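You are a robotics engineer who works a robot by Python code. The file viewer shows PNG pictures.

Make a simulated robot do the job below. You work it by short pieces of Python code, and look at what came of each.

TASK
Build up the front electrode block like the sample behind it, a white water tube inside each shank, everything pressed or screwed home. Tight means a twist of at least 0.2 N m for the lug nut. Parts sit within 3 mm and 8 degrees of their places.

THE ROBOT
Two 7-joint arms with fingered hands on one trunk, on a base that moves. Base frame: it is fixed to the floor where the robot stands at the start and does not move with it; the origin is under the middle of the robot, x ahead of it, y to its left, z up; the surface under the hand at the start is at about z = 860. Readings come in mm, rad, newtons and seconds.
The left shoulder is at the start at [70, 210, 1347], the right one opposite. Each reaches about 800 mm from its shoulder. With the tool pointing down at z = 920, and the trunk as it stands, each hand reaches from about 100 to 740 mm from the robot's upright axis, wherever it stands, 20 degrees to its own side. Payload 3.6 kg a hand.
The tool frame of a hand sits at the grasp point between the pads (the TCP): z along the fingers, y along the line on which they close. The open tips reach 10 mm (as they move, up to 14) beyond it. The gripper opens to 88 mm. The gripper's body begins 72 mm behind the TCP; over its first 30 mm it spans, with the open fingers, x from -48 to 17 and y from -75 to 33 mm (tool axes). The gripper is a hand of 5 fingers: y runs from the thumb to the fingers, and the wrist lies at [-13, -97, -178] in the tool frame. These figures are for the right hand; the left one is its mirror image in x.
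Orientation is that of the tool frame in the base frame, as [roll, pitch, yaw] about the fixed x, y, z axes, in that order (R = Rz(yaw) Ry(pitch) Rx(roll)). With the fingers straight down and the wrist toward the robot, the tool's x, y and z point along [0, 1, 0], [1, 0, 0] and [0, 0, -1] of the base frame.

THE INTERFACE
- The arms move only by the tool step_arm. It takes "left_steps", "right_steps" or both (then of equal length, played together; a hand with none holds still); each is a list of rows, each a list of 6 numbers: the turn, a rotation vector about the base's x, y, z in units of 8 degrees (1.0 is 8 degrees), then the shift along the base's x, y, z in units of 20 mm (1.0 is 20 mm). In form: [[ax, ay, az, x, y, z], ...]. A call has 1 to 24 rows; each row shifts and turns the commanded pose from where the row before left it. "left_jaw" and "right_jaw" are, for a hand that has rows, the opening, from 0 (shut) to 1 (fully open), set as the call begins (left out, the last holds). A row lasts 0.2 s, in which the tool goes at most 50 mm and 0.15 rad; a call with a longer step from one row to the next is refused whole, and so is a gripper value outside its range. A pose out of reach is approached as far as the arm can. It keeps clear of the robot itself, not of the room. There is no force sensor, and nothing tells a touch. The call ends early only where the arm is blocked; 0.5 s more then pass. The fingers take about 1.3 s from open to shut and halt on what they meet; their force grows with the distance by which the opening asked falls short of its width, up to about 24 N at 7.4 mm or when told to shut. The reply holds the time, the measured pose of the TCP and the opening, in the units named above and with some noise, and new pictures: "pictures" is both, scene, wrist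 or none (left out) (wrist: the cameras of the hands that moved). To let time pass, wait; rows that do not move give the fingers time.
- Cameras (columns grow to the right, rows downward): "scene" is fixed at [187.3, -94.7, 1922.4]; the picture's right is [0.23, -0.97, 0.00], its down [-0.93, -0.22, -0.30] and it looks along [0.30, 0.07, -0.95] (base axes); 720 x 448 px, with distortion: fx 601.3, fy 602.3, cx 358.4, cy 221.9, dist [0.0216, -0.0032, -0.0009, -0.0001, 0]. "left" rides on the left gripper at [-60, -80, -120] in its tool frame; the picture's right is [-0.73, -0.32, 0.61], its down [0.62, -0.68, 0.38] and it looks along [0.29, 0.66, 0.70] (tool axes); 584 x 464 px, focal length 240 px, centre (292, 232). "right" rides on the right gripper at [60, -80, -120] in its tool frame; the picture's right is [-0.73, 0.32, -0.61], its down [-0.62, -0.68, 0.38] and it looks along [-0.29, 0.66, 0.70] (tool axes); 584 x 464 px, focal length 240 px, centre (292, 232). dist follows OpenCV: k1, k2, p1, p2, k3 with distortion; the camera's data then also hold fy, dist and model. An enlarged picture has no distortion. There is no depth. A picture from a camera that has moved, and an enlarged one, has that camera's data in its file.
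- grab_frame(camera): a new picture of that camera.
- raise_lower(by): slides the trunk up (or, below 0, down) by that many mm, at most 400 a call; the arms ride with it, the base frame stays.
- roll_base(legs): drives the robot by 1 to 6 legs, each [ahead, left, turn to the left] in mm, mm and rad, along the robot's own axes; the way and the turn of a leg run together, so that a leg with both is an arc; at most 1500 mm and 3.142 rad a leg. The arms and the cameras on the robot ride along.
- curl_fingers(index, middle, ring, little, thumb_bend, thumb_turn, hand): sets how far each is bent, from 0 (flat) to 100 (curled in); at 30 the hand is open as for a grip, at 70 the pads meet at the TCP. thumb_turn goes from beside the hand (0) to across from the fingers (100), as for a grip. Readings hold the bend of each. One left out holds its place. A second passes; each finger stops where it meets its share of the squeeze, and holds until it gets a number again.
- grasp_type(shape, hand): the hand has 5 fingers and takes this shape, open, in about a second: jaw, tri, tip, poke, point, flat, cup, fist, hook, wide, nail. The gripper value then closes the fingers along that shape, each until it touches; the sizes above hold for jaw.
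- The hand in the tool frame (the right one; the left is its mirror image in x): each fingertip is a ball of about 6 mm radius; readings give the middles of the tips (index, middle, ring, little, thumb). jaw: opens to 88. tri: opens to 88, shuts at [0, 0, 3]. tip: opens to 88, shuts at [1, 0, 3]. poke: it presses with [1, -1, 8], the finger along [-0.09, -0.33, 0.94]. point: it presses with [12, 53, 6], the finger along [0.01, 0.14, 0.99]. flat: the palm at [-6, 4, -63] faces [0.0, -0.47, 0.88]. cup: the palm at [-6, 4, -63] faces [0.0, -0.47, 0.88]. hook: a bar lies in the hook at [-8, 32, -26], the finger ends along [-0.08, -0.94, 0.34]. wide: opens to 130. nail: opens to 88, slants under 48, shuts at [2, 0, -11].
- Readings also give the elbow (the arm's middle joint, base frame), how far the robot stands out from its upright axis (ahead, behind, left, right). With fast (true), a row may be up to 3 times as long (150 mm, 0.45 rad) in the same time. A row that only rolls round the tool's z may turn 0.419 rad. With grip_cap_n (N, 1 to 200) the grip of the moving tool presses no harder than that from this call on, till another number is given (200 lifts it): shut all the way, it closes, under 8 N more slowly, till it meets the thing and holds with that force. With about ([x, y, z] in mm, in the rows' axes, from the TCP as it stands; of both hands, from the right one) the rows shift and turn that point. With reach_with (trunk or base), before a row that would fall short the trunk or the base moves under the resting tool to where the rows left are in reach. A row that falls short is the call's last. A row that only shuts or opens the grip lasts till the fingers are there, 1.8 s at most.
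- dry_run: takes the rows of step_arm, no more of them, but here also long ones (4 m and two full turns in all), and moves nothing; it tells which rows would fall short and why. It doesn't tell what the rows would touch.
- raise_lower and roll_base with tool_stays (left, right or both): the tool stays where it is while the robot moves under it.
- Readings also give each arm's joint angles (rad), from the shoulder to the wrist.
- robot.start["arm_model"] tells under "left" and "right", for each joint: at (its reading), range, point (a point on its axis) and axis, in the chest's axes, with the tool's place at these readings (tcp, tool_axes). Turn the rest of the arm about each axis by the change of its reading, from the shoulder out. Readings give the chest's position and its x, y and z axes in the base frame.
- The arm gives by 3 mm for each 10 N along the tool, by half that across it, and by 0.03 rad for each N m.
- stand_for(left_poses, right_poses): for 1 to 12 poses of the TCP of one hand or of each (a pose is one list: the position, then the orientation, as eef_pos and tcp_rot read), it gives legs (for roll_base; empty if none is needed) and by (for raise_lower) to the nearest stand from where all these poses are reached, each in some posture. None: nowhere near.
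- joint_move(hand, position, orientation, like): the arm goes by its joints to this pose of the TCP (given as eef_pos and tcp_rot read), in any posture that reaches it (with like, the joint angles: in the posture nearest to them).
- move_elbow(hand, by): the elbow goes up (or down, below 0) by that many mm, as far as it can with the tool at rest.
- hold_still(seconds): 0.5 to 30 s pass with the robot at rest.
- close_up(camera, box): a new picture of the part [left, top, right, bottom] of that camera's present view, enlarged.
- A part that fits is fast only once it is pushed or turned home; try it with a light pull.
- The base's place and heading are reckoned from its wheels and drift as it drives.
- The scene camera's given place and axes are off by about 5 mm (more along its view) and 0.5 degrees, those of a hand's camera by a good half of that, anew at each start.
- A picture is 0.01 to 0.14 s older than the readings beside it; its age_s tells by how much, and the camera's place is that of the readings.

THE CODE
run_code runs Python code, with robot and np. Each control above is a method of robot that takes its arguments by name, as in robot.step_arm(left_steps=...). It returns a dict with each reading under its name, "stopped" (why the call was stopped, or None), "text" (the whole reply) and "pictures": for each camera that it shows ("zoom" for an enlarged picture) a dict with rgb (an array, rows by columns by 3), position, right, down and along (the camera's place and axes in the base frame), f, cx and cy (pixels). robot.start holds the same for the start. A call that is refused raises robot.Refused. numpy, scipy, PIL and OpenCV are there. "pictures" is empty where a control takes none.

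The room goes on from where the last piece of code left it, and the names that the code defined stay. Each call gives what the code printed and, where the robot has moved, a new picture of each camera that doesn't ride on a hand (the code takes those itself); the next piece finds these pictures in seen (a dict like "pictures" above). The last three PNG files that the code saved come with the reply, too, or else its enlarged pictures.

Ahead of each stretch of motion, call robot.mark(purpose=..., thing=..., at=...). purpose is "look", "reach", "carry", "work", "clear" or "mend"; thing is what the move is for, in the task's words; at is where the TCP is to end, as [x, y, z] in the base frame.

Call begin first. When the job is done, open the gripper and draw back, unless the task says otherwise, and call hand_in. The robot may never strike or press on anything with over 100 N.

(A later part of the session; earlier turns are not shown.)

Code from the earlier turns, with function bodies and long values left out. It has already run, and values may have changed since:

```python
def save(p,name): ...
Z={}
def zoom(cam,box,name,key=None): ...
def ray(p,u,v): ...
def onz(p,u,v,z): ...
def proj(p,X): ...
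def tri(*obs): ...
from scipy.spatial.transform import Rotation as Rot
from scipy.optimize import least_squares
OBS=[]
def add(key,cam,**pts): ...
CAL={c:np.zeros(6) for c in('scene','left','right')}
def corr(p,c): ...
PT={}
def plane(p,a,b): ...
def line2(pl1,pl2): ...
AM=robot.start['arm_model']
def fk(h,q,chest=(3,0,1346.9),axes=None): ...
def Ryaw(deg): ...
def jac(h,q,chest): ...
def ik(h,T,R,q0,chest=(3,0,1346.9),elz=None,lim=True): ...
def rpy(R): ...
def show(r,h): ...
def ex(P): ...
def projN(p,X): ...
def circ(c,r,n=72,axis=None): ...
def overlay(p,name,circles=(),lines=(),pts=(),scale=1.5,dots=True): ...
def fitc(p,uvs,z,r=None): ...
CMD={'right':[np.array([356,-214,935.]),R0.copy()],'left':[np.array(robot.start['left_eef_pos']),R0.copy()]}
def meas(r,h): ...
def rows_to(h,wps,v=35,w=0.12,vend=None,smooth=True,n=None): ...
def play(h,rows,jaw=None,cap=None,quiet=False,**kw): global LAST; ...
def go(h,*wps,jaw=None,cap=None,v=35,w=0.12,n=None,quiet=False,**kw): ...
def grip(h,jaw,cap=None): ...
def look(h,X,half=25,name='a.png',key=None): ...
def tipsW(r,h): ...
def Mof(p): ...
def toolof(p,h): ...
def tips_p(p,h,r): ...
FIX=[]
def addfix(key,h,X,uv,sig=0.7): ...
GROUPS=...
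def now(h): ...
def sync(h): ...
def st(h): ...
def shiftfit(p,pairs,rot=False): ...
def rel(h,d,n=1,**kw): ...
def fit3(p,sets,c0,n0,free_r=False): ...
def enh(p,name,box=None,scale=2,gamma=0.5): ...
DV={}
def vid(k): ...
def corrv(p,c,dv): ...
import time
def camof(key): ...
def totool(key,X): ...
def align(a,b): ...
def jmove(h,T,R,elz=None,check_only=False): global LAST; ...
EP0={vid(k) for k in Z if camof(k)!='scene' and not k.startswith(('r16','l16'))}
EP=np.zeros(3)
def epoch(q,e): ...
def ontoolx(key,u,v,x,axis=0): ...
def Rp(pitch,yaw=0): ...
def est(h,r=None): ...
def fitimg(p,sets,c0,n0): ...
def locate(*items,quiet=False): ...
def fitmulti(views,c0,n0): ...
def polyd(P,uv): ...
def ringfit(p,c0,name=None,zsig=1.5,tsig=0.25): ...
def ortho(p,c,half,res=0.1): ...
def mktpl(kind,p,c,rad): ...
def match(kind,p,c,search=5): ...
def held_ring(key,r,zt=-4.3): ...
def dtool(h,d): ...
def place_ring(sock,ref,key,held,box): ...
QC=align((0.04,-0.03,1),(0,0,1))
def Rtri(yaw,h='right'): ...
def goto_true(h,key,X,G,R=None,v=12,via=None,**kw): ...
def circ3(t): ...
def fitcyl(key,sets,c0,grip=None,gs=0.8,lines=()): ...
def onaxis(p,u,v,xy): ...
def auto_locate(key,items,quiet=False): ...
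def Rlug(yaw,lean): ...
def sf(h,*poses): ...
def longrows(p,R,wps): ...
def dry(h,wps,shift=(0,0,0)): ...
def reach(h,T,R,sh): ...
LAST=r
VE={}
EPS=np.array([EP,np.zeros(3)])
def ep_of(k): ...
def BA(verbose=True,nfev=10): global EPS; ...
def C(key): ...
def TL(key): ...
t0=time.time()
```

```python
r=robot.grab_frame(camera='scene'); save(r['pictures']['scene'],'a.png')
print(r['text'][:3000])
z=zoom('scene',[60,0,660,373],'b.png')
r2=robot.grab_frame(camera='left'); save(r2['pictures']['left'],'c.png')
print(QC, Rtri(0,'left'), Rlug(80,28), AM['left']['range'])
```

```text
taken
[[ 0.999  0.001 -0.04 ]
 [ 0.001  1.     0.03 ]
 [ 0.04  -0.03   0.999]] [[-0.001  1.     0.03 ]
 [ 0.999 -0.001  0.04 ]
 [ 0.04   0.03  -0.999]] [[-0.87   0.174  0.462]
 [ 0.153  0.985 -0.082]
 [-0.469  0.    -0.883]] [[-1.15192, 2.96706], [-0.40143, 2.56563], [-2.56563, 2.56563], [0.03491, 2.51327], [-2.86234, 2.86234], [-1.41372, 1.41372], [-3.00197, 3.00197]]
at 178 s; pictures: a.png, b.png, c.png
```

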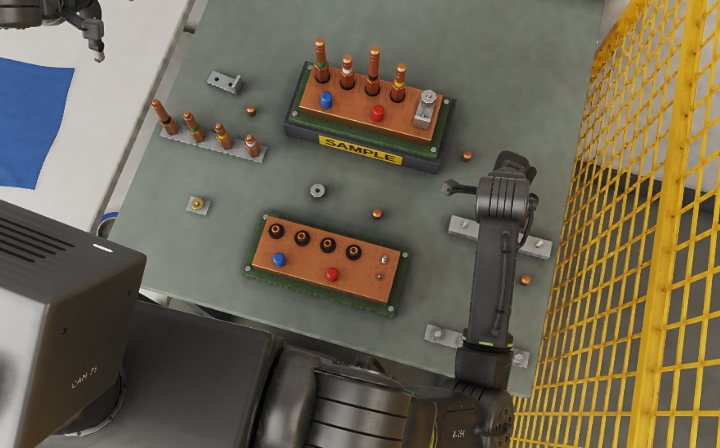

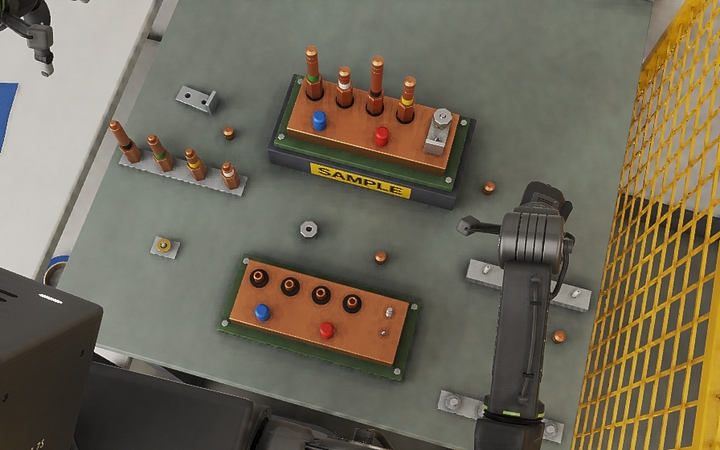

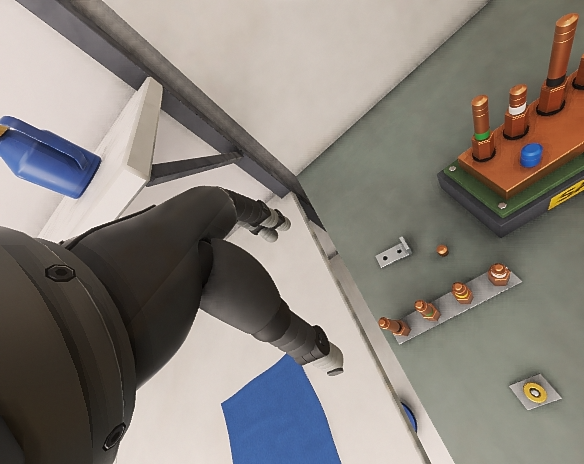

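```python
print(LAST['text'])
ch=np.array(LAST['chest position']); q0=np.array(LAST['left_joint angles'])
seed=np.array([0.6,-0.1,-0.1,0.8,-0.9,-1.1,2.1])
for lean in [15,20,25,28,32]:
    for nm,T,R in [('src',(735,257,882),Rlug(80,lean)),('dst',(403,-96,922),Rlug(-2,lean))]:
        q,e,el=ik('left',np.array(T,float),R,seed,chest=ch)
        t,rr,p=fk('left',q,ch)
        print(lean,nm,q.round(2),round(e,1),np.degrees(Rot.from_matrix(rr@R.T).magnitude()).round(1),el.round(),p[5].round())
```

```text
time_s: 178.2
left_eef_pos: [603.1, 328.7, 1217.1]
left_tcp_rot: [-3.139, -0.001, 1.569]
left_width: 86.3
left_shape: tri
left_bend: [31.0, 30.0, 92.0, 92.0, 30.0, 97.0]
left_fingertips: [[-6.6, 48.7, 1.9], [7.6, 50.8, 2.8], [21.5, -6.0, -42.8], [31.3, -8.0, -47.1], [-0.1, -49.7, 0.6]]
left_joint angles: [-0.529, 2.388, 0.454, 2.169, 1.314, -0.726, 1.365]
left_elbow: [318.0, 521.4, 1533.5]
right_eef_pos: [607.5, -253.8, 965.5]
right_tcp_rot: [3.117, 0.04, 1.352]
right_width: 29.2
right_shape: tri
right_bend: [56.0, 57.0, 95.0, 96.0, 58.0, 100.0]
right_fingertips: [[6.6, 20.8, 1.9], [-8.0, 20.1, 2.4], [-21.3, -6.5, -46.9], [-31.6, -7.8, -51.4], [-0.4, -21.4, 3.2]]
right_joint angles: [0.047, 0.527, 0.023, 1.833, 0.3, -1.225, 0.325]
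right_elbow: [215.7, -254.1, 1085.0]
trunk travel left (down, up): [-883.0, 57.0]
robot x, y, heading: [107.8, 110.4, -0.007]
stands out: [560.0, 267.0, 487.0, 431.0]
chest position: [110.3, 110.4, 1346.1]
chest axes: [[1.0, -0.0022, -0.0023], [0.0022, 1.0, 0.0001], [0.0023, -0.0001, 1.0]]
15 src [ 0.7  -0.24 -0.09  0.64 -0.83 -1.25  1.93] 0.0 0.0 [ 391.  244. 1138.] [ 661.  172. 1051.]
15 dst [ 0.06 -0.19 -1.2   1.61 -0.52 -1.34  1.26] 0.0 0.0 [ 206.  237. 1051.] [ 308.  -34. 1091.]
20 src [ 0.62 -0.23 -0.11  0.76 -0.85 -1.21  1.95] 0.0 0.0 [ 373.  247. 1121.] [ 647.  174. 1045.]
20 dst [ 0.06 -0.14 -1.21  1.65 -0.48 -1.27  1.32] 0.0 0.0 [ 207.  252. 1048.] [ 309.  -20. 1085.]
25 src [ 0.55 -0.22 -0.13  0.85 -0.86 -1.17  2.  ] 0.0 0.0 [ 358.  249. 1107.] [ 633.  177. 1038.]
25 dst [ 0.07 -0.09 -1.21  1.68 -0.45 -1.19  1.38] 0.0 0.0 [ 208.  267. 1045.] [ 309.   -6. 1078.]
28 src [ 0.51 -0.21 -0.15  0.89 -0.88 -1.14  2.04] 0.0 0.0 [ 350.  251. 1101.] [ 625.  178. 1033.]
28 dst [ 0.07 -0.06 -1.21  1.69 -0.43 -1.14  1.42] 0.0 0.0 [ 209.  275. 1043.] [ 309.    2. 1073.]
32 src [ 0.47 -0.2  -0.16  0.93 -0.9  -1.09  2.1 ] 0.0 0.0 [ 340.  254. 1093.] [ 615.  180. 1026.]
32 dst [ 0.07 -0.02 -1.22  1.71 -0.41 -1.07  1.47] 0.0 0.0 [ 210.  286. 1042.] [ 310.   12. 1066.]
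at 178 s; pictures: none, as the robot has not moved
```

```python
res=[]
for T in [(640,320,1060),(660,290,1080),(680,280,1060),(640,320,1120),(620,330,1140),(680,290,1120),(700,270,1040)]:
  for yaw in [0,20,40,60,80]:
    for lean in [0,15,28]:
      for elz in [1130,1200,1280]:
        R=Rlug(yaw,lean)
        q,e,el=ik('left',np.array(T,float),R,np.array([0.3,0.4,-0.1,1.3,-0.3,-1.1,1.4]),chest=ch,elz=elz)
        if e>1: continue
        P=np.array([fk('left',q0+(q-q0)*s,ch)[0] for s in np.linspace(0,1,11)])
        L=np.linalg.norm(np.diff(P,axis=0),axis=1).sum()+np.linalg.norm(P[-1]-[712,261,960])
        res.append((L,T,yaw,lean,elz,q.round(2),el.round(),P[:,2].min().round(),P[:,1].max().round()))
res.sort(key=lambda a:a[0])
for x in res[:25]: print(x)
print()
for x in [x for x in res if x[2]>=40 and x[4]==1130][:8]: print(x)
```

```text
(np.float64(577.5666859444673), (620, 330, 1140), 0, 28, 1200, array([ 0.49,  0.98, -0.4 ,  2.03,  1.09, -1.14,  0.81]), array([ 285.,  569., 1200.]), np.float64(1140.0), np.float64(487.0))
(np.float64(577.7144028104708), (620, 330, 1140), 20, 28, 1200, array([ 0.5 ,  0.98, -0.48,  2.17,  0.75, -1.26,  1.32]), array([ 287.,  568., 1200.]), np.float64(1138.0), np.float64(488.0))
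(np.float64(581.0668320751043), (620, 330, 1140), 20, 28, 1130, array([ 0.37,  0.78, -0.25,  2.17,  0.68, -1.41,  1.14]), array([ 285.,  530., 1149.]), np.float64(1136.0), np.float64(489.0))
(np.float64(592.5458980857875), (640, 320, 1060), 20, 28, 1130, array([ 0.3 ,  0.73, -0.38,  2.01,  0.55, -1.19,  1.13]), array([ 274.,  517., 1130.]), np.float64(1060.0), np.float64(510.0))
(np.float64(597.875222636011), (640, 320, 1060), 0, 28, 1200, array([ 0.55,  0.98, -0.7 ,  1.87,  1.01, -0.87,  0.82]), array([ 293.,  565., 1200.]), np.float64(1060.0), np.float64(513.0))
(np.float64(599.8536192311949), (620, 330, 1140), 0, 28, 1130, array([ 0.37,  0.69, -0.11,  2.03,  0.96, -1.41,  0.64]), array([ 292.,  513., 1135.]), np.float64(1138.0), np.float64(496.0))
(np.float64(600.6713145114669), (640, 320, 1120), 0, 28, 1200, array([ 0.57,  0.95, -0.53,  1.94,  1.06, -1.07,  0.81]), array([ 300.,  562., 1200.]), np.float64(1120.0), np.float64(503.0))
(np.float64(601.7935389114651), (640, 320, 1120), 20, 28, 1200, array([ 0.58,  0.96, -0.62,  2.08,  0.71, -1.2 ,  1.34]), array([ 302.,  561., 1200.]), np.float64(1118.0), np.float64(503.0))
(np.float64(603.5743240152563), (640, 320, 1060), 20, 28, 1200, array([ 0.56,  0.99, -0.79,  2.01,  0.6 , -1.01,  1.43]), array([ 294.,  565., 1200.]), np.float64(1060.0), np.float64(517.0))
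(np.float64(603.7886432386301), (640, 320, 1060), 0, 28, 1130, array([ 0.32,  0.71, -0.28,  1.87,  0.91, -1.14,  0.6 ]), array([ 280.,  514., 1130.]), np.float64(1060.0), np.float64(514.0))
(np.float64(605.6676139469884), (640, 320, 1120), 20, 28, 1130, array([ 0.38,  0.67, -0.27,  2.08,  0.6 , -1.4 ,  1.07]), array([ 295.,  505., 1130.]), np.float64(1115.0), np.float64(504.0))
(np.float64(606.0629856440198), (620, 330, 1140), 0, 28, 1280, array([ 0.91,  1.22, -0.98,  2.03,  1.19, -0.86,  0.96]), array([ 289.,  600., 1280.]), np.float64(1140.0), np.float64(501.0))
(np.float64(614.0997075283236), (620, 330, 1140), 0, 15, 1200, array([ 0.6 ,  0.92, -0.49,  2.07,  0.91, -1.36,  0.83]), array([ 310.,  557., 1200.]), np.float64(1137.0), np.float64(503.0))
(np.float64(614.8728097423468), (620, 330, 1140), 0, 15, 1130, array([ 0.55,  0.86, -0.4 ,  2.07,  0.87, -1.41,  0.77]), array([ 310.,  544., 1182.]), np.float64(1136.0), np.float64(504.0))
(np.float64(616.1997626142384), (620, 330, 1140), 20, 28, 1280, array([ 0.95,  1.2 , -1.05,  2.17,  0.8 , -1.05,  1.56]), array([ 295.,  597., 1280.]), np.float64(1140.0), np.float64(505.0))
(np.float64(620.7024846052309), (640, 320, 1120), 0, 28, 1130, array([ 0.4 ,  0.64, -0.17,  1.94,  0.91, -1.36,  0.61]), array([ 302.,  501., 1130.]), np.float64(1118.0), np.float64(510.0))
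(np.float64(626.187115365017), (640, 320, 1060), 40, 28, 1130, array([ 0.37,  0.71, -0.54,  2.07,  0.25, -1.4 ,  1.58]), array([ 288.,  509., 1130.]), np.float64(1056.0), np.float64(526.0))
(np.float64(626.6980141618703), (640, 320, 1060), 0, 15, 1200, array([ 0.64,  0.94, -0.77,  1.93,  0.8 , -1.09,  0.88]), array([ 312.,  555., 1200.]), np.float64(1060.0), np.float64(526.0))
(np.float64(629.6222113630661), (640, 320, 1060), 0, 15, 1130, array([ 0.4 ,  0.67, -0.36,  1.93,  0.68, -1.31,  0.63]), array([ 298.,  503., 1130.]), np.float64(1060.0), np.float64(526.0))
(np.float64(630.1262304112797), (640, 320, 1120), 0, 28, 1280, array([ 1.02,  1.16, -1.16,  1.94,  1.16, -0.79,  0.99]), array([ 309.,  590., 1280.]), np.float64(1120.0), np.float64(516.0))
(np.float64(633.9674602269381), (640, 320, 1120), 0, 15, 1200, array([ 0.66,  0.89, -0.61,  1.99,  0.87, -1.29,  0.83]), array([ 323.,  549., 1200.]), np.float64(1117.0), np.float64(517.0))
(np.float64(634.1384822122424), (660, 290, 1080), 0, 28, 1200, array([ 0.68,  0.9 , -0.77,  1.84,  0.98, -0.94,  0.88]), array([ 323.,  549., 1200.]), np.float64(1080.0), np.float64(520.0))
(np.float64(636.045651923218), (660, 290, 1080), 20, 28, 1130, array([ 0.44,  0.65, -0.46,  1.97,  0.51, -1.27,  1.16]), array([ 307.,  497., 1130.]), np.float64(1074.0), np.float64(519.0))
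(np.float64(636.4571858187404), (620, 330, 1140), 0, 15, 1280, array([ 1.01,  1.14, -1.04,  2.07,  1.01, -1.1 ,  1.02]), array([ 312.,  589., 1280.]), np.float64(1139.0), np.float64(513.0))
(np.float64(637.6330020228854), (640, 320, 1060), 0, 28, 1280, array([ 1.1 ,  1.14, -1.43,  1.87,  1.05, -0.59,  1.06]), array([ 317.,  587., 1280.]), np.float64(1060.0), np.float64(531.0))

(np.float64(626.187115365017), (640, 320, 1060), 40, 28, 1130, array([ 0.37,  0.71, -0.54,  2.07,  0.25, -1.4 ,  1.58]), array([ 288.,  509., 1130.]), np.float64(1056.0), np.float64(526.0))
(np.float64(699.6677035807414), (680, 280, 1060), 40, 28, 1130, array([ 0.54,  0.59, -0.67,  1.91,  0.21, -1.41,  1.6 ]), array([ 333.,  475., 1131.]), np.float64(1047.0), np.float64(549.0))
(np.float64(730.0765902733201), (640, 320, 1060), 60, 28, 1130, array([ 0.2 , -0.4 ,  0.15,  2.05, -0.6 , -1.36,  0.83]), array([ 264.,  204., 1074.]), np.float64(1048.0), np.float64(567.0))
(np.float64(731.4972236618272), (700, 270, 1040), 40, 28, 1130, array([ 0.57,  0.54, -0.72,  1.79,  0.19, -1.34,  1.61]), array([ 344.,  462., 1130.]), np.float64(1026.0), np.float64(565.0))
(np.float64(776.3641370513333), (660, 290, 1080), 60, 28, 1130, array([ 0.27, -0.4 ,  0.06,  1.98, -0.67, -1.41,  0.91]), array([ 283.,  202., 1082.]), np.float64(1055.0), np.float64(576.0))
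(np.float64(817.4038917081075), (680, 280, 1060), 60, 28, 1130, array([ 0.3 , -0.4 ,  0.07,  1.86, -0.68, -1.34,  0.97]), array([ 289.,  202., 1085.]), np.float64(1034.0), np.float64(595.0))
(np.float64(867.123718983975), (700, 270, 1040), 60, 28, 1130, array([ 0.33, -0.4 ,  0.09,  1.74, -0.7 , -1.27,  1.04]), array([ 298.,  203., 1088.]), np.float64(1013.0), np.float64(617.0))
(np.float64(907.723199684349), (700, 270, 1040), 40, 15, 1130, array([ 0.43, -0.4 ,  0.17,  1.7 , -0.58, -1.36,  0.55]), array([ 321.,  205., 1100.]), np.float64(1015.0), np.float64(633.0))
at 178 s; pictures: none, as the robot has not moved
```

```python
robot.mark(purpose='reach',thing='lug',at=[735,257,882])
T=np.array([640,320,1060.]); R=Rlug(20,28)
q,e,el=ik('left',T,R,np.array([0.3,0.73,-0.38,2.01,0.55,-1.19,1.13]),chest=ch,elz=1130)
print([ (tuple(fk('left',q0+(q-q0)*s,ch)[0].round().astype(int).tolist()), tuple(fk('left',q0+(q-q0)*s,ch)[2][3].round().astype(int).tolist())) for s in np.linspace(0,1,7)])
r=robot.joint_move(hand='left',position=T.tolist(),orientation=rpy(R),like=q.tolist()); LAST=r; CMD['left']=[T,R]; show(r,'left'); print(r['left_joint angles'])
Z['lL0']=robot.grab_frame(camera='left')['pictures']['left']; overlay(C('lL0'),'a.png',pts=[PT[k] for k in ['h1','h2','cap1','tg','tw','ty','tk','Sg','Sblue','lg1','lg2']])
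print(dry('left',[((712,261,960),Rlug(80,28)),((735,257,882),Rlug(80,28))]))
```

```text
[((601, 330, 1219), (317, 521, 1534)), ((611, 422, 1230), (266, 578, 1489)), ((605, 486, 1208), (226, 615, 1422)), ((598, 510, 1164), (206, 627, 1341)), ((603, 488, 1112), (209, 614, 1258)), ((619, 421, 1072), (233, 576, 1184)), ((640, 320, 1060), (274, 517, 1130))]
left pos [640.3, 320.4, 1059.5] rot [3.141, 0.487, 1.919] w 86.3 elb [274.3, 525.2, 1137.9] t 181.9 stop None
[0.314, 0.768, -0.408, 2.021, 0.552, -1.171, 1.161]
['every row is in reach']
at 182 s; pictures: scene, a.png
```

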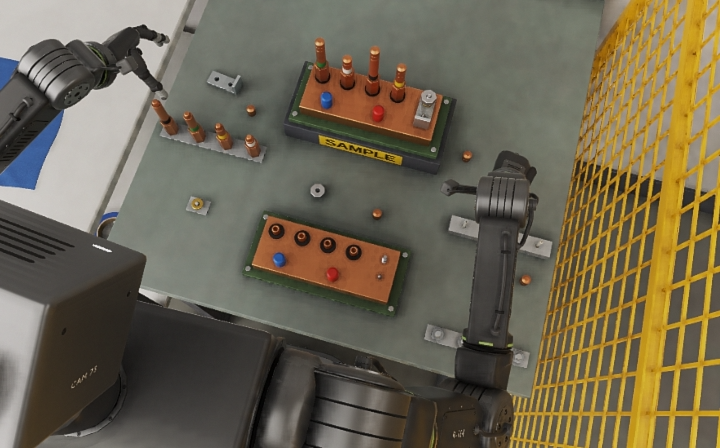

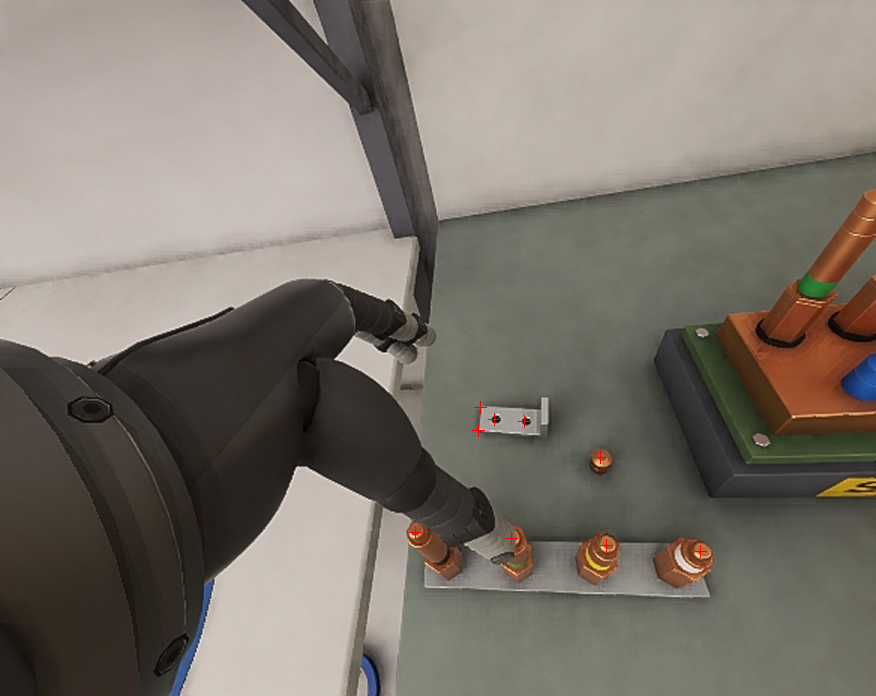

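```python
z1=zoom('left',[300,245,420,340],'a.png','lL0a')
z2=zoom('left',[370,330,490,425],'b.png','lL0b')
z3=zoom('left',[440,195,584,310],'c.png','lL0c')
for k,ns in [('lL0a',['h1','h2','lg1','lg2','cap1']),('lL0b',['ty','tw','st1','st2']),('lL0c',['SbBL','SbFL','Sblue'])]:
    print(k,Z[k]['rgb'].shape,{n:proj(C(k),PT[n]).round(1) for n in ns})
```

```text
lL0a (464, 584, 3) {'h1': array([144.7, 168.6]), 'h2': array([242.8, 175.3]), 'lg1': array([ 99.8, 129.3]), 'lg2': array([ 91.6, 206.1]), 'cap1': array([489.9, 291.9])}
lL0b (464, 584, 3) {'ty': array([166.8, 164.4]), 'tw': array([472.4, 185.5]), 'st1': array([436.5, 159.4]), 'st2': array([497.3, 331.8])}
lL0c (464, 584, 3) {'SbBL': array([113.3, 107.3]), 'SbFL': array([273.5, 397.5]), 'Sblue': array([627. , 193.5])}
at 182 s; pictures: a.png, b.png, c.png
```

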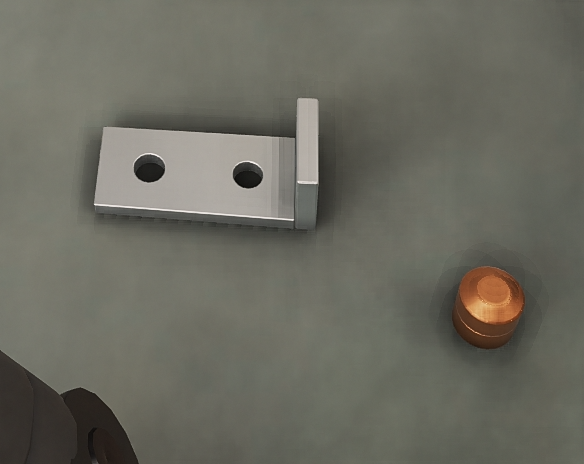

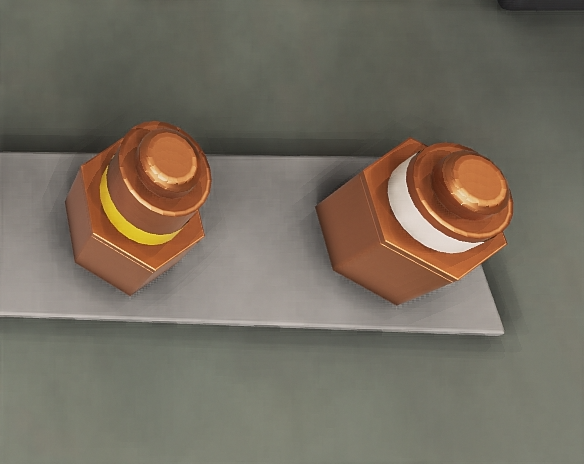

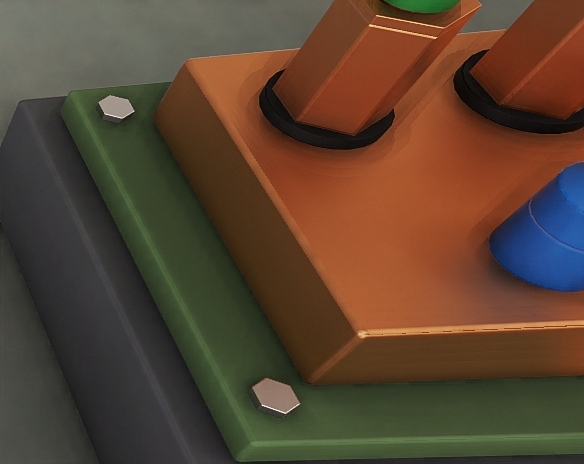

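```python
add('lL0a','left',h1=(149.5,168),h2=(248,174.5),lg1=(104,127),lg2=(95,206),cap1=(493,289.5),tabFI=(297,98.5),tabFO=(318,99),tabNI=(297.5,182),tabNO=(318,183))
add('lL0b','left',ty=(169,159),tw=(476,180),st2=(503,331))
add('lL0c','left',SbBL=(116,106.5),SbFL=(275.5,396))
Rs=Rlug(80,28)
pre=np.array([735,257,882.])-Rs[:,2]*45
r=go('left',((690,275,1000),Rlug(60,28)),(pre,Rs),jaw=0.4,cap=20,v=30)
print(r['left_joint angles'])
Z['lL1']=robot.grab_frame(camera='left')['pictures']['left']; overlay(C('lL1'),'a.png',pts=[PT[k] for k in ['h1','h2','cap1','tg','tw','ty','tk','Sg','Sblue','lg1','lg2','SbBL']])
look('left',(738,275,870),half=55,name='b.png',key='lL1a')
```

```text
left cmd [714.195 260.669 921.733] meas [714.  259.4 923. ] err [-0.195 -1.269  1.267] rot err [0.096 0.081 0.039] w 35.8 elb [332.6, 295.1, 1083.4] t 184.5
[0.445, -0.037, -0.428, 1.223, -0.604, -1.405, 2.018]
at 184 s; pictures: scene, a.png, b.png
```

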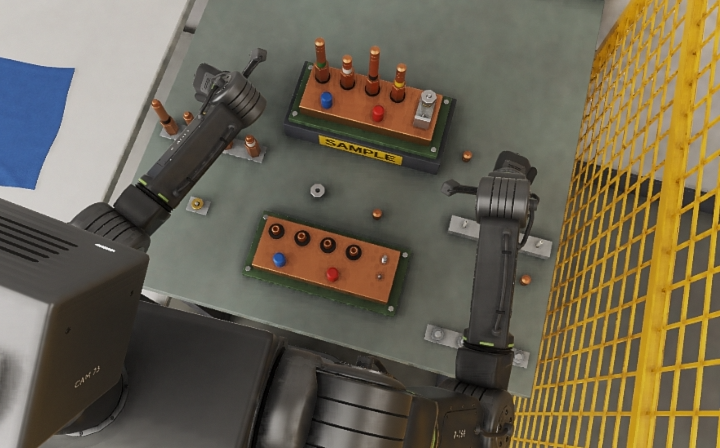

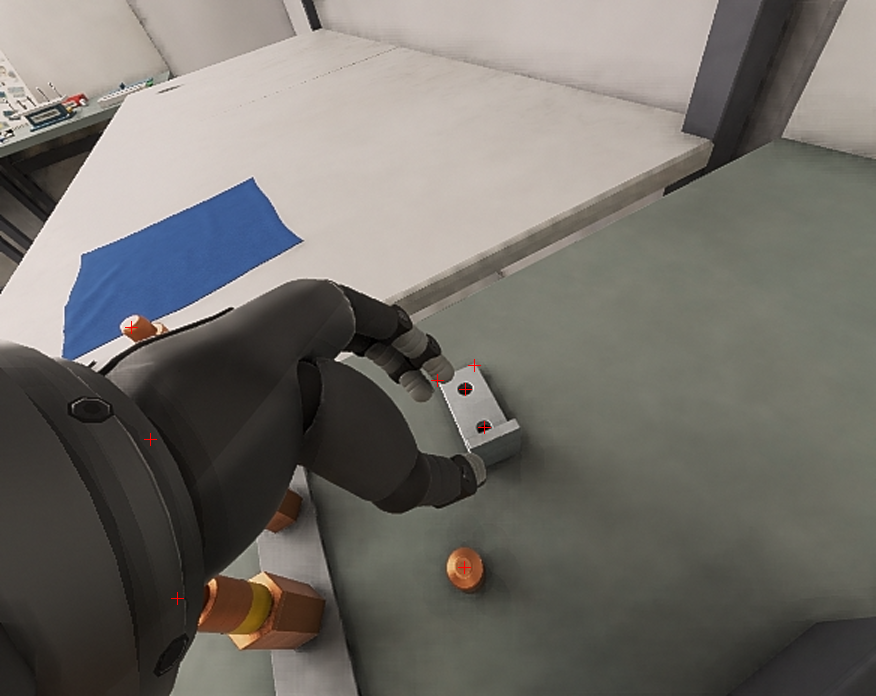

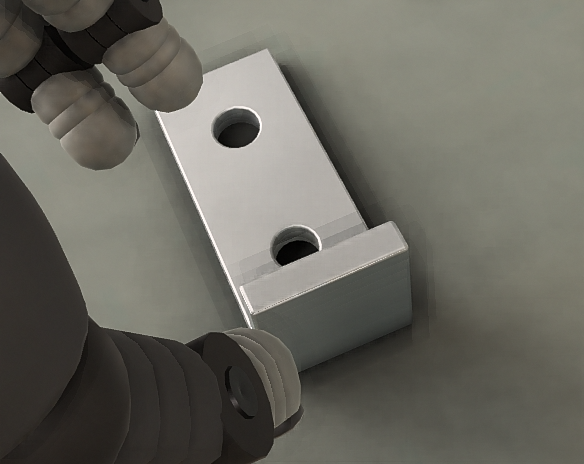

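```python
look('left',PT['cap1'],half=30,name='a.png',key='lL1b')
look('left',PT['tk'],half=25,name='b.png',key='lL1c')
for k,n in [('lL1b','cap1'),('lL1c','tk')]: print(proj(C(k),PT[n]))
```

```text
[297.729 235.528]
[294.464 232.998]
at 184 s; pictures: a.png, b.png
```

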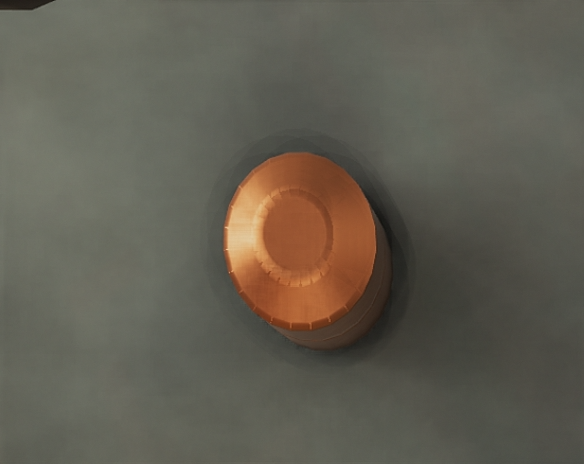

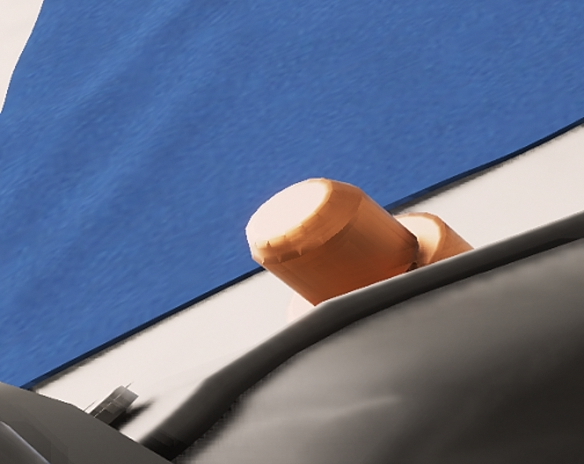

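```python
add('lL1a','left',h1=(236.5,127),lg1=(268,49),tabFI=(393,221),tabFO=(409,247),tabNI=(240,288),tabNO=(252,315))
add('lL1b','left',cap1=(294,228))
add('lL1c','left',tk=(288,210))
for n in ['tabFI','tabFO','tabNI','tabNO']:
    o=[(C(x[0]),x[3],x[4]) for x in OBS if x[2]==n]; PT[n]=tri(*o)[0]; print(n,tri(*o))
import time; t0=time.time(); BA(); print(time.time()-t0)
for n in ['h1','h2','lg1','lg2','tabFI','tabFO','tabNI','tabNO','cap1','tk','stud','pin']: print(n,PT[n])
print(TL('lL1a')[0],CMD['left'][0])
```

```text
tabFI (array([747.8, 256.9, 890.8]), [0.5, 0.5])
tabFO (array([746.7, 251.2, 891.6]), [0.7, 0.7])
tabNI (array([720.6, 261.3, 891.3]), [0.3, 0.3])
tabNO (array([719.6, 256. , 891.8]), [0.4, 0.4])
scene [ 0.02   0.602 -0.132] [7.15  1.898 4.231]
left [-0.156  0.019  0.177] [ 0.677 -2.062 -4.455]
right [-0.105  0.055  0.255] [ 1.128  0.714 -9.142]
epochs [[-1.245 -1.654 -0.049]
 [-1.28  -0.102  0.025]] rms 0.6333226452353019
  view [ 523.2  269.2 1337.3] [-0.    -0.006 -0.007] [ 0.241 -0.137  0.042]
  view [ 539.5 -175.6 1078.6] [-0.003 -0.003  0.006] [-0.103  0.078  0.492]
  view [ 565.   294.6 1193.3] [ 0.015 -0.011 -0.008] [-0.336  0.574  0.272]
  view [ 697.3  182.5 1057.3] [-0.002 -0.019  0.023] [-0.196 -0.166 -0.996]
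4.383548259735107
h1 [742.224 303.489 865.591]
h2 [737.201 273.86  865.558]
lg1 [758.278 316.52  865.546]
lg2 [731.102 320.988 865.554]
tabFI [747.724 256.987 889.952]
tabFO [746.652 251.34  890.825]
tabNI [720.404 261.331 890.368]
tabNO [719.431 256.047 890.873]
cap1 [689.439 216.914 880.613]
tk [615.531 352.961 975.695]
stud [448.308 -98.023 928.564]
pin [418.151 -96.727 914.813]
[714.05  260.61  922.192] [714.195 260.669 921.733]
at 184 s; pictures: none, as the robot has not moved
```

```python
Rs=Rlug(80.4,28)
r=goto_true('left','lL1a',(733.6,256.4,882),(0.3,0,2.6),R=Rs,v=18,jaw=0.25)
print(r['left_fingertips']); st('left')
look('left',(735,265,878),half=40,name='a.png',key='lL2')
p=C('lL2'); overlay(p,'b.png',pts=[PT[k] for k in ['h1','h2','lg1','lg2','tabFI','tabFO','tabNI','tabNO']])
```

```text
left cmd [732.803 256.618 883.977] meas [731.4 256.  883.1] err [-1.403 -0.618 -0.877] rot err [0.224 0.235 0.037] w 20.8 elb [360.9, 296.0, 1100.0] t 185.8
[[-6.8, 16.8, 2.8], [7.2, 16.9, 2.7], [21.1, -5.8, -46.2], [30.4, -7.3, -52.4], [0.0, -16.8, 3.3]]
  actual [732.479 254.173 883.897] off [-0.324 -2.445 -0.08 ] rot [0.186 0.123 0.064]
at 186 s; pictures: scene, a.png, b.png
```

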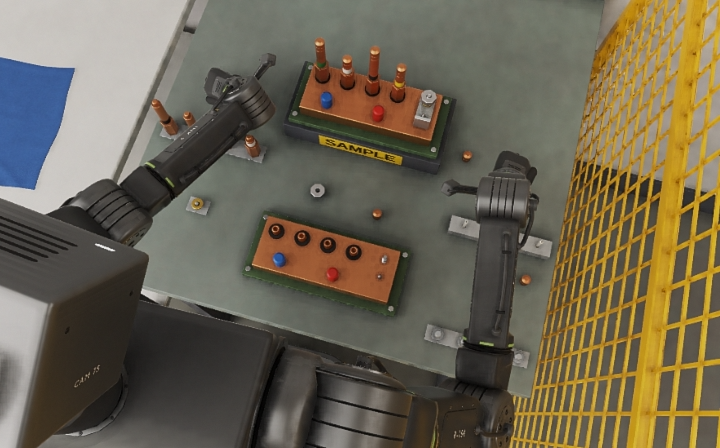

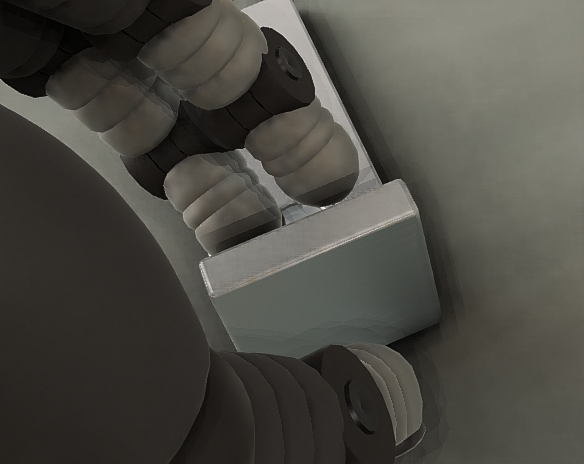

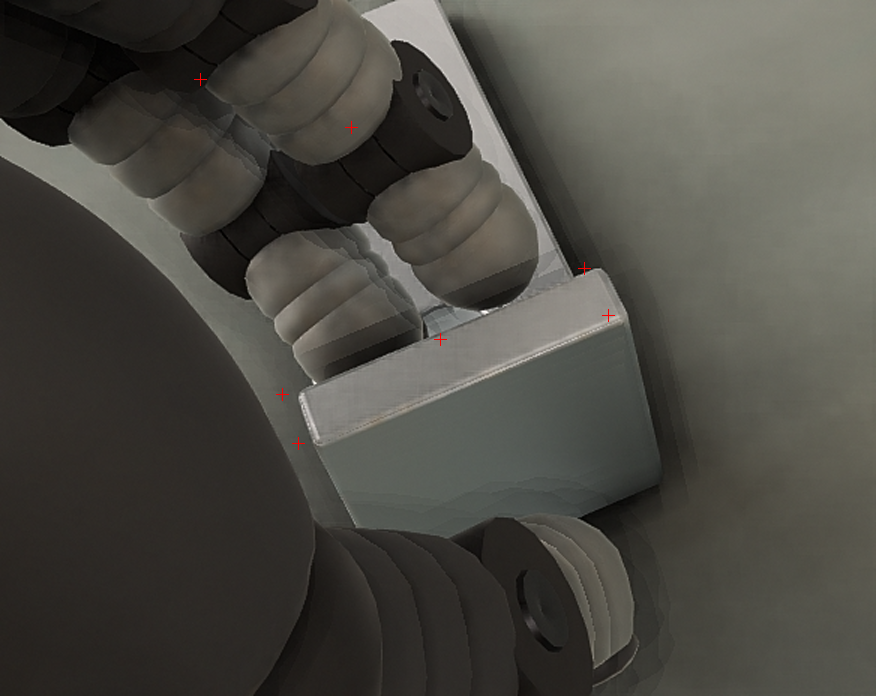

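```python
CMD['left'][0]=CMD['left'][0]
r=go('left',CMD['left'][0]+[1.0,0.3,0],n=1,jaw=0.0,cap=14)
r=robot.hold_still(seconds=0.5); LAST=r; print(r['left_width'],r['left_fingertips'])
look('left',(738,275,875),half=50,name='a.png',key='lL3')
p=C('lL3'); overlay(p,'b.png',pts=[PT[k] for k in ['h1','h2','lg1','lg2','tabFI','tabFO','tabNI','tabNO']])
```

```text
left cmd [733.803 256.918 883.977] meas [733.  256.7 883.8] err [-0.803 -0.218 -0.177] rot err [0.183 0.3   0.239] w 8.8 elb [362.5, 297.0, 1100.4] t 186.6
3.8 [[-7.6, 7.1, 2.6], [7.1, 7.7, 3.2], [21.0, -6.5, -47.3], [30.4, -7.3, -52.4], [-0.2, -8.3, 2.1]]
at 187 s; pictures: scene, a.png, b.png
```

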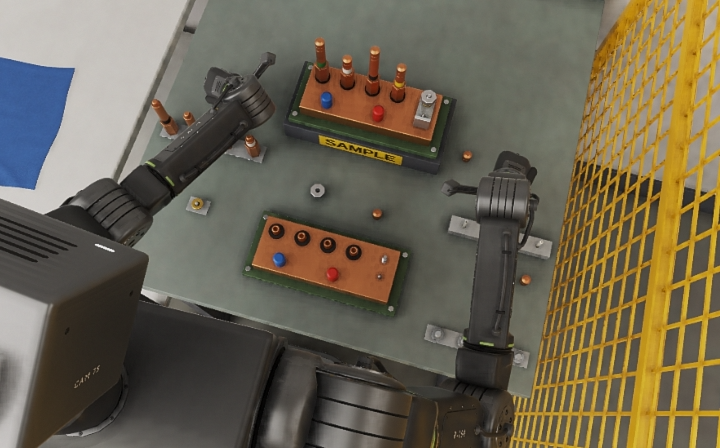

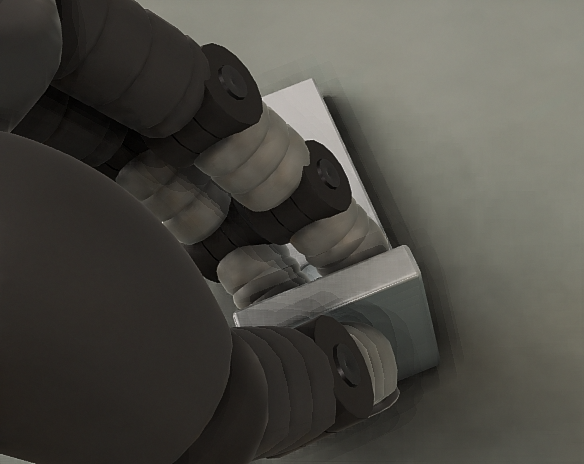

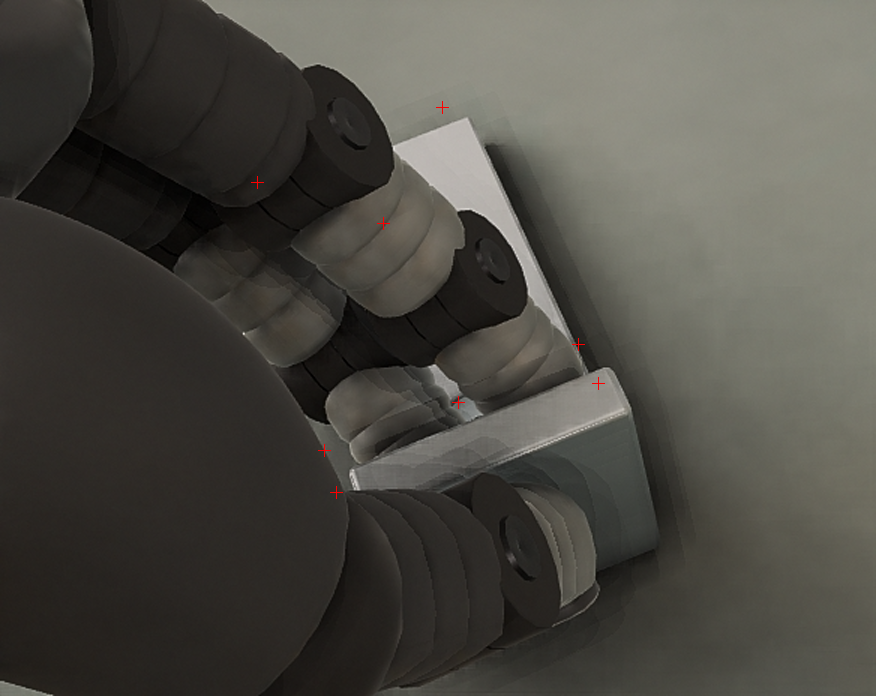

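```python
LM={'h1':(0,0,0),'h2':(-30,0,0),'lg1':(15.5,-13.8,0),'lg2':(15.5,13.8,0),'tabFI':(-45,-13.6,25),'tabFO':(-50.7,-13.6,25),'tabNI':(-45,14,25),'tabNO':(-50.7,14,25),'botFO':(-50.7,-13.8,-5.3)}
def fitlug(key,obs,x0,prior=None,cam=None):
    p=cam or C(key)
    def f(x):
        R=Rot.from_euler('xyz',x[3:]).as_matrix(); e=[]
        for n,uv in obs.items(): e+=list((proj(p,x[:3]+R@np.array(LM[n],float))-uv)/1.5)
        if prior is not None: e+=list((x-x0)/prior)
        return np.array(e)
    s=least_squares(f,np.array(x0,float),x_scale=[1,1,1,.02,.02,.02]); return s.x,np.abs(s.fun).max()
obs3={'lg1':(312.5,78),'tabFI':(405,244),'tabFO':(422,274),'tabNI':(232,313),'botFO':(440,365)}
x0=np.array([742.2,303.5,865.6,0,0,np.radians(80.4)])
for pr in [np.array([3,3,1,.001,.001,.03]),np.array([3,3,3,.1,.1,.1])]:
    x,e=fitlug('lL3',obs3,x0,pr); print(x[:3],np.degrees(x[3:]),e)
print(TL('lL3')[0])
Rd=Rlug(-2,28)
print(dry('left',[((722,255,940),Rs),((690,235,1005),Rlug(75,28)),((590,140,1010),Rlug(55,28)),((470,-20,995),Rlug(20,28)),((403,-96,960),Rd),((403,-96,922),Rd)]))
```

```text
[743.638 299.399 865.759] [ 0.005 -0.015 79.257] 1.431667447949091
[743.683 299.727 865.848] [ 0.378 -0.51  79.161] 1.257623684057478
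[733.373 254.453 884.149]
['left hand would fall short: row 2, 3, 4, 5 (row 2: joint 6, 7 at its end (1 is at the shoulder); short by 10.0 mm and 0.017 rad; another posture of the arm reaches the last pose; with reach_with the robot looks for a place from which the rows are in reach)']
at 187 s; pictures: scene
```

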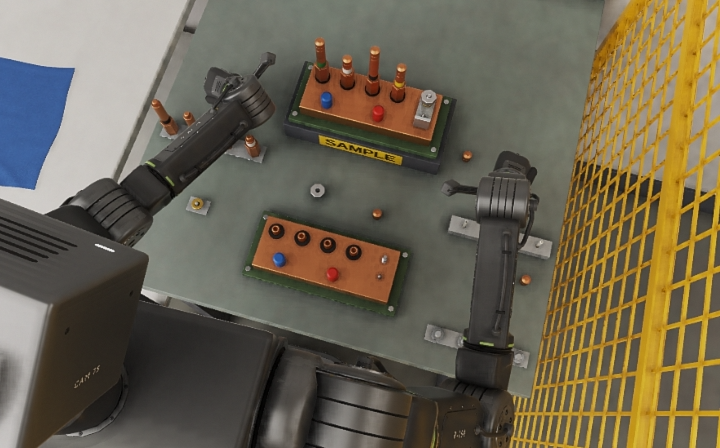

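```python
def pit(R,deg,ax=(0,-1,0)): return Rot.from_rotvec(np.radians(deg)*np.array(ax,float)).as_matrix()@R
c={}
c[1]=[((725,255,925),Rlug(78,28)),((670,215,972),Rlug(50,28)),((570,110,972),Rlug(25,28)),((450,-40,970),Rlug(5,28)),((403,-96,958),Rd),((403,-96,922),Rd)]
c[2]=[((725,255,925),Rlug(78,28)),((670,215,972),pit(Rlug(50,28),10)),((570,110,972),pit(Rlug(25,28),10)),((450,-40,970),pit(Rlug(5,28),5)),((403,-96,958),Rd),((403,-96,922),Rd)]
for k in c: print(k,dry('left',c[k]))
q=np.array(LAST['left_joint angles']); print(q)
for T,R in c[1]:
    q,e,el=ik('left',np.array(T,float),R,q,chest=ch); print(q.round(2),round(e,1),el.round())
```

```text
1 ['every row is in reach']
2 ['every row is in reach']
[ 0.567 -0.028 -0.553  0.927 -0.525 -1.295  2.199]
[ 0.52  0.02 -0.55  1.17 -0.49 -1.41  2.07] 0.0 [ 351.  311. 1092.]
[ 0.37  0.25 -0.66  1.7  -0.23 -1.39  1.71] 0.0 [ 307.  378. 1073.]
[ 0.26  0.29 -0.88  1.95 -0.18 -1.34  1.56] 0.0 [ 273.  385. 1061.]
[ 0.21  0.07 -1.19  1.91 -0.31 -1.34  1.48] 0.0 [ 254.  314. 1048.]
[ 0.19 -0.04 -1.31  1.8  -0.35 -1.29  1.48] 0.0 [ 244.  280. 1048.]
[ 0.18 -0.02 -1.32  1.69 -0.38 -1.19  1.53] 0.0 [ 239.  285. 1047.]
at 187 s; pictures: scene
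```

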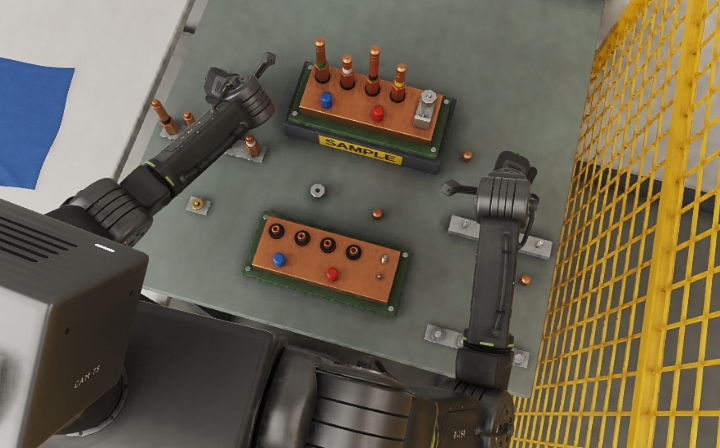

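```python
robot.mark(purpose='carry',thing='lug',at=[400,-96,924])
Rd=Rlug(-1.5,28)
r=go('left',((731,256,905),Rs),((722,252,930),Rlug(76,28)),((670,215,974),Rlug(50,28)),((570,110,974),Rlug(25,28)),((450,-40,970),Rlug(5,28)),((400,-96,958),Rd),v=32,w=0.11)
print(r['left_fingertips'])
Z['lL4']=robot.grab_frame(camera='left')['pictures']['left']; overlay(C('lL4'),'a.png',pts=[PT[k] for k in ['stud','pin','s4','s3','pR','cFR','cBR','bFR','bBR','cap2','nut']])
look('left',(425,-100,935),half=55,name='b.png',key='lL4a')
look('scene',(425,-96,930),half=70,name='c.png',key='sL4')
```

```text
left cmd [400. -96. 958.] meas [398.3 -96.8 959.9] err [-1.7 -0.8  1.9] rot err [ 0.268 -0.037 -0.019] w 2.9 elb [238.0, 281.7, 1046.0] t 191.7
[[-7.6, 7.1, 2.6], [8.4, 6.3, 2.7], [20.9, -4.0, -54.6], [30.2, -5.3, -60.4], [0.8, -7.6, 2.5]]
at 192 s; pictures: scene, a.png, b.png, c.png
```

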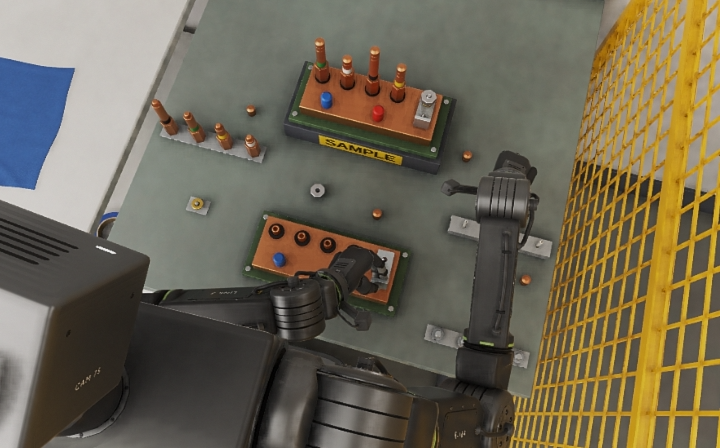

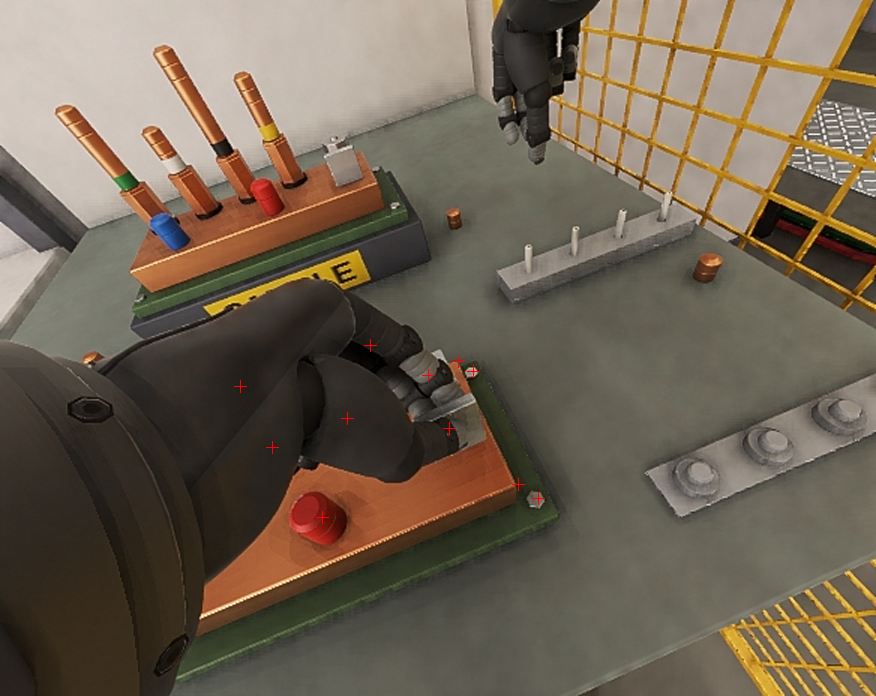

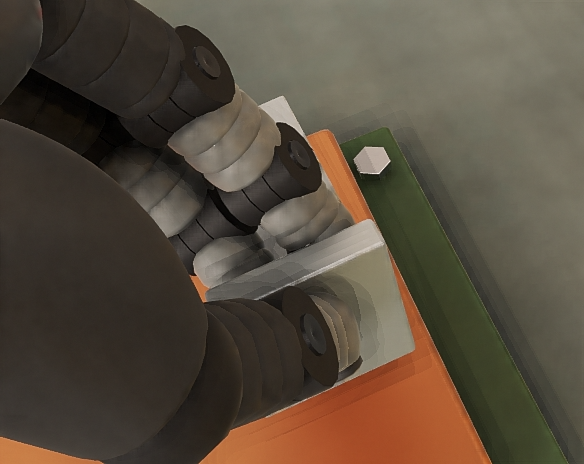

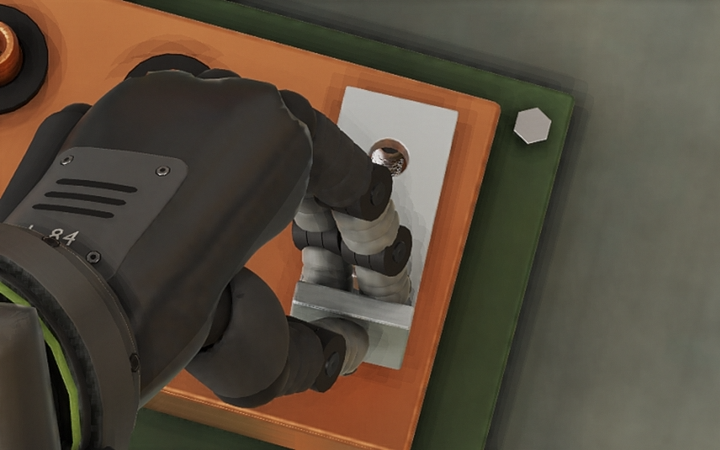

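```python
look('scene',(432,-104,930),half=40,name='a.png',key='sL4a')
look('left',(378,-122,888),half=30,name='b.png',key='lL4b')
look('left',(440,-112,935),half=32,name='c.png',key='lL4c')
for k,ns in [('sL4a',['bBR','cBR','stud']),('sL4',['bBR','cBR','stud']),('lL4b',['bFR','cFR']),('lL4c',['bBR','cBR']),('lL4a',['bBR','cBR'])]:
    print(k,Z[k]['rgb'].shape,{n:proj(C(k),PT[n]).round(1) for n in ns})
```

```text
sL4a (450, 720, 3) {'bBR': array([496.9, 145.4]), 'cBR': array([464.1, 126.4]), 'stud': array([355.7, 161.9])}
sL4 (450, 720, 3) {'bBR': array([532.1, 124.9]), 'cBR': array([499.3, 105.9]), 'stud': array([390.9, 141.4])}
lL4b (464, 584, 3) {'bFR': array([351.2, 271.8]), 'cFR': array([256.3, 203.8])}
lL4c (464, 584, 3) {'bBR': array([387.2, 245.5]), 'cBR': array([318.7, 195.5])}
lL4a (464, 584, 3) {'bBR': array([378.1, 159.2]), 'cBR': array([336.1, 128.6])}
at 192 s; pictures: a.png, b.png, c.png
```

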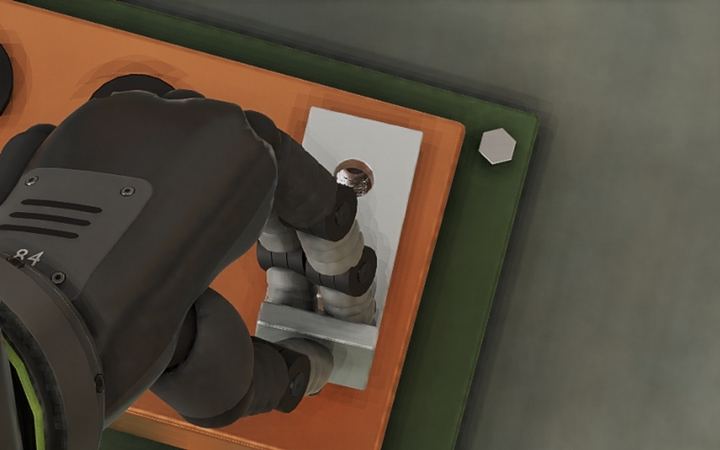

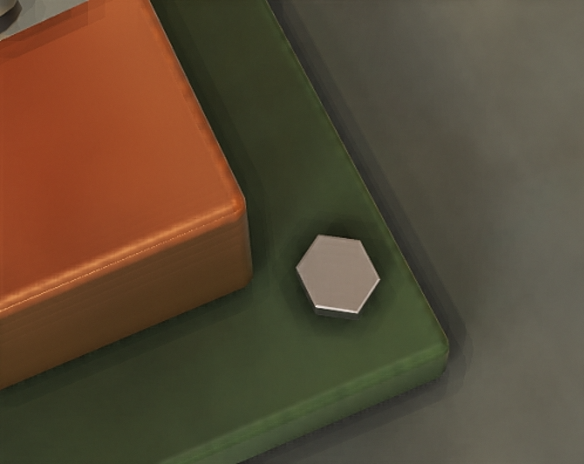

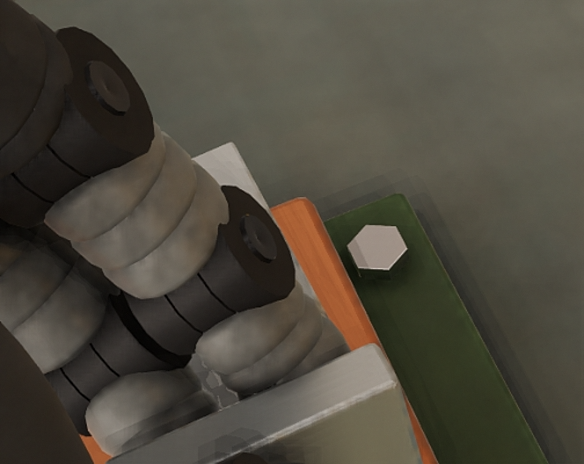

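```python
look('left',PT['t2'],half=70,name='a.png',key='lL4d')
look('left',PT['rp2'],half=70,name='b.png',key='lL4e')
look('left',(700,-80,975),half=70,name='c.png',key='lL4f')
for k,ns in [('lL4d',['t1','t2','t3','rk1']),('lL4e',['rp1','rp2','rp3','rs1','rs2']),('lL4f',['Sred','Snut','SbFR','ScFR','Sy'])]:
    print(k,Z[k]['rgb'].shape,{n:proj(C(k),PT[n]).round(1) for n in ns})
```

```text
lL4d (464, 584, 3) {'t1': array([122. , 300.1]), 't2': array([293.8, 234.6]), 't3': array([462.6, 170.9]), 'rk1': array([  7.7, 388.9])}
lL4e (464, 584, 3) {'rp1': array([190.3, 309.8]), 'rp2': array([361.8, 234.3]), 'rp3': array([533.4, 162.7]), 'rs1': array([ 60.2, 310.7]), 'rs2': array([140. , 418.3])}
lL4f (464, 584, 3) {'Sred': array([ 96.8, 316.9]), 'Snut': array([383.4, 135.7]), 'SbFR': array([624.9, 395.6]), 'ScFR': array([554.8, 309.4]), 'Sy': array([  16.8, -115.5])}
at 192 s; pictures: a.png, b.png, c.png
```

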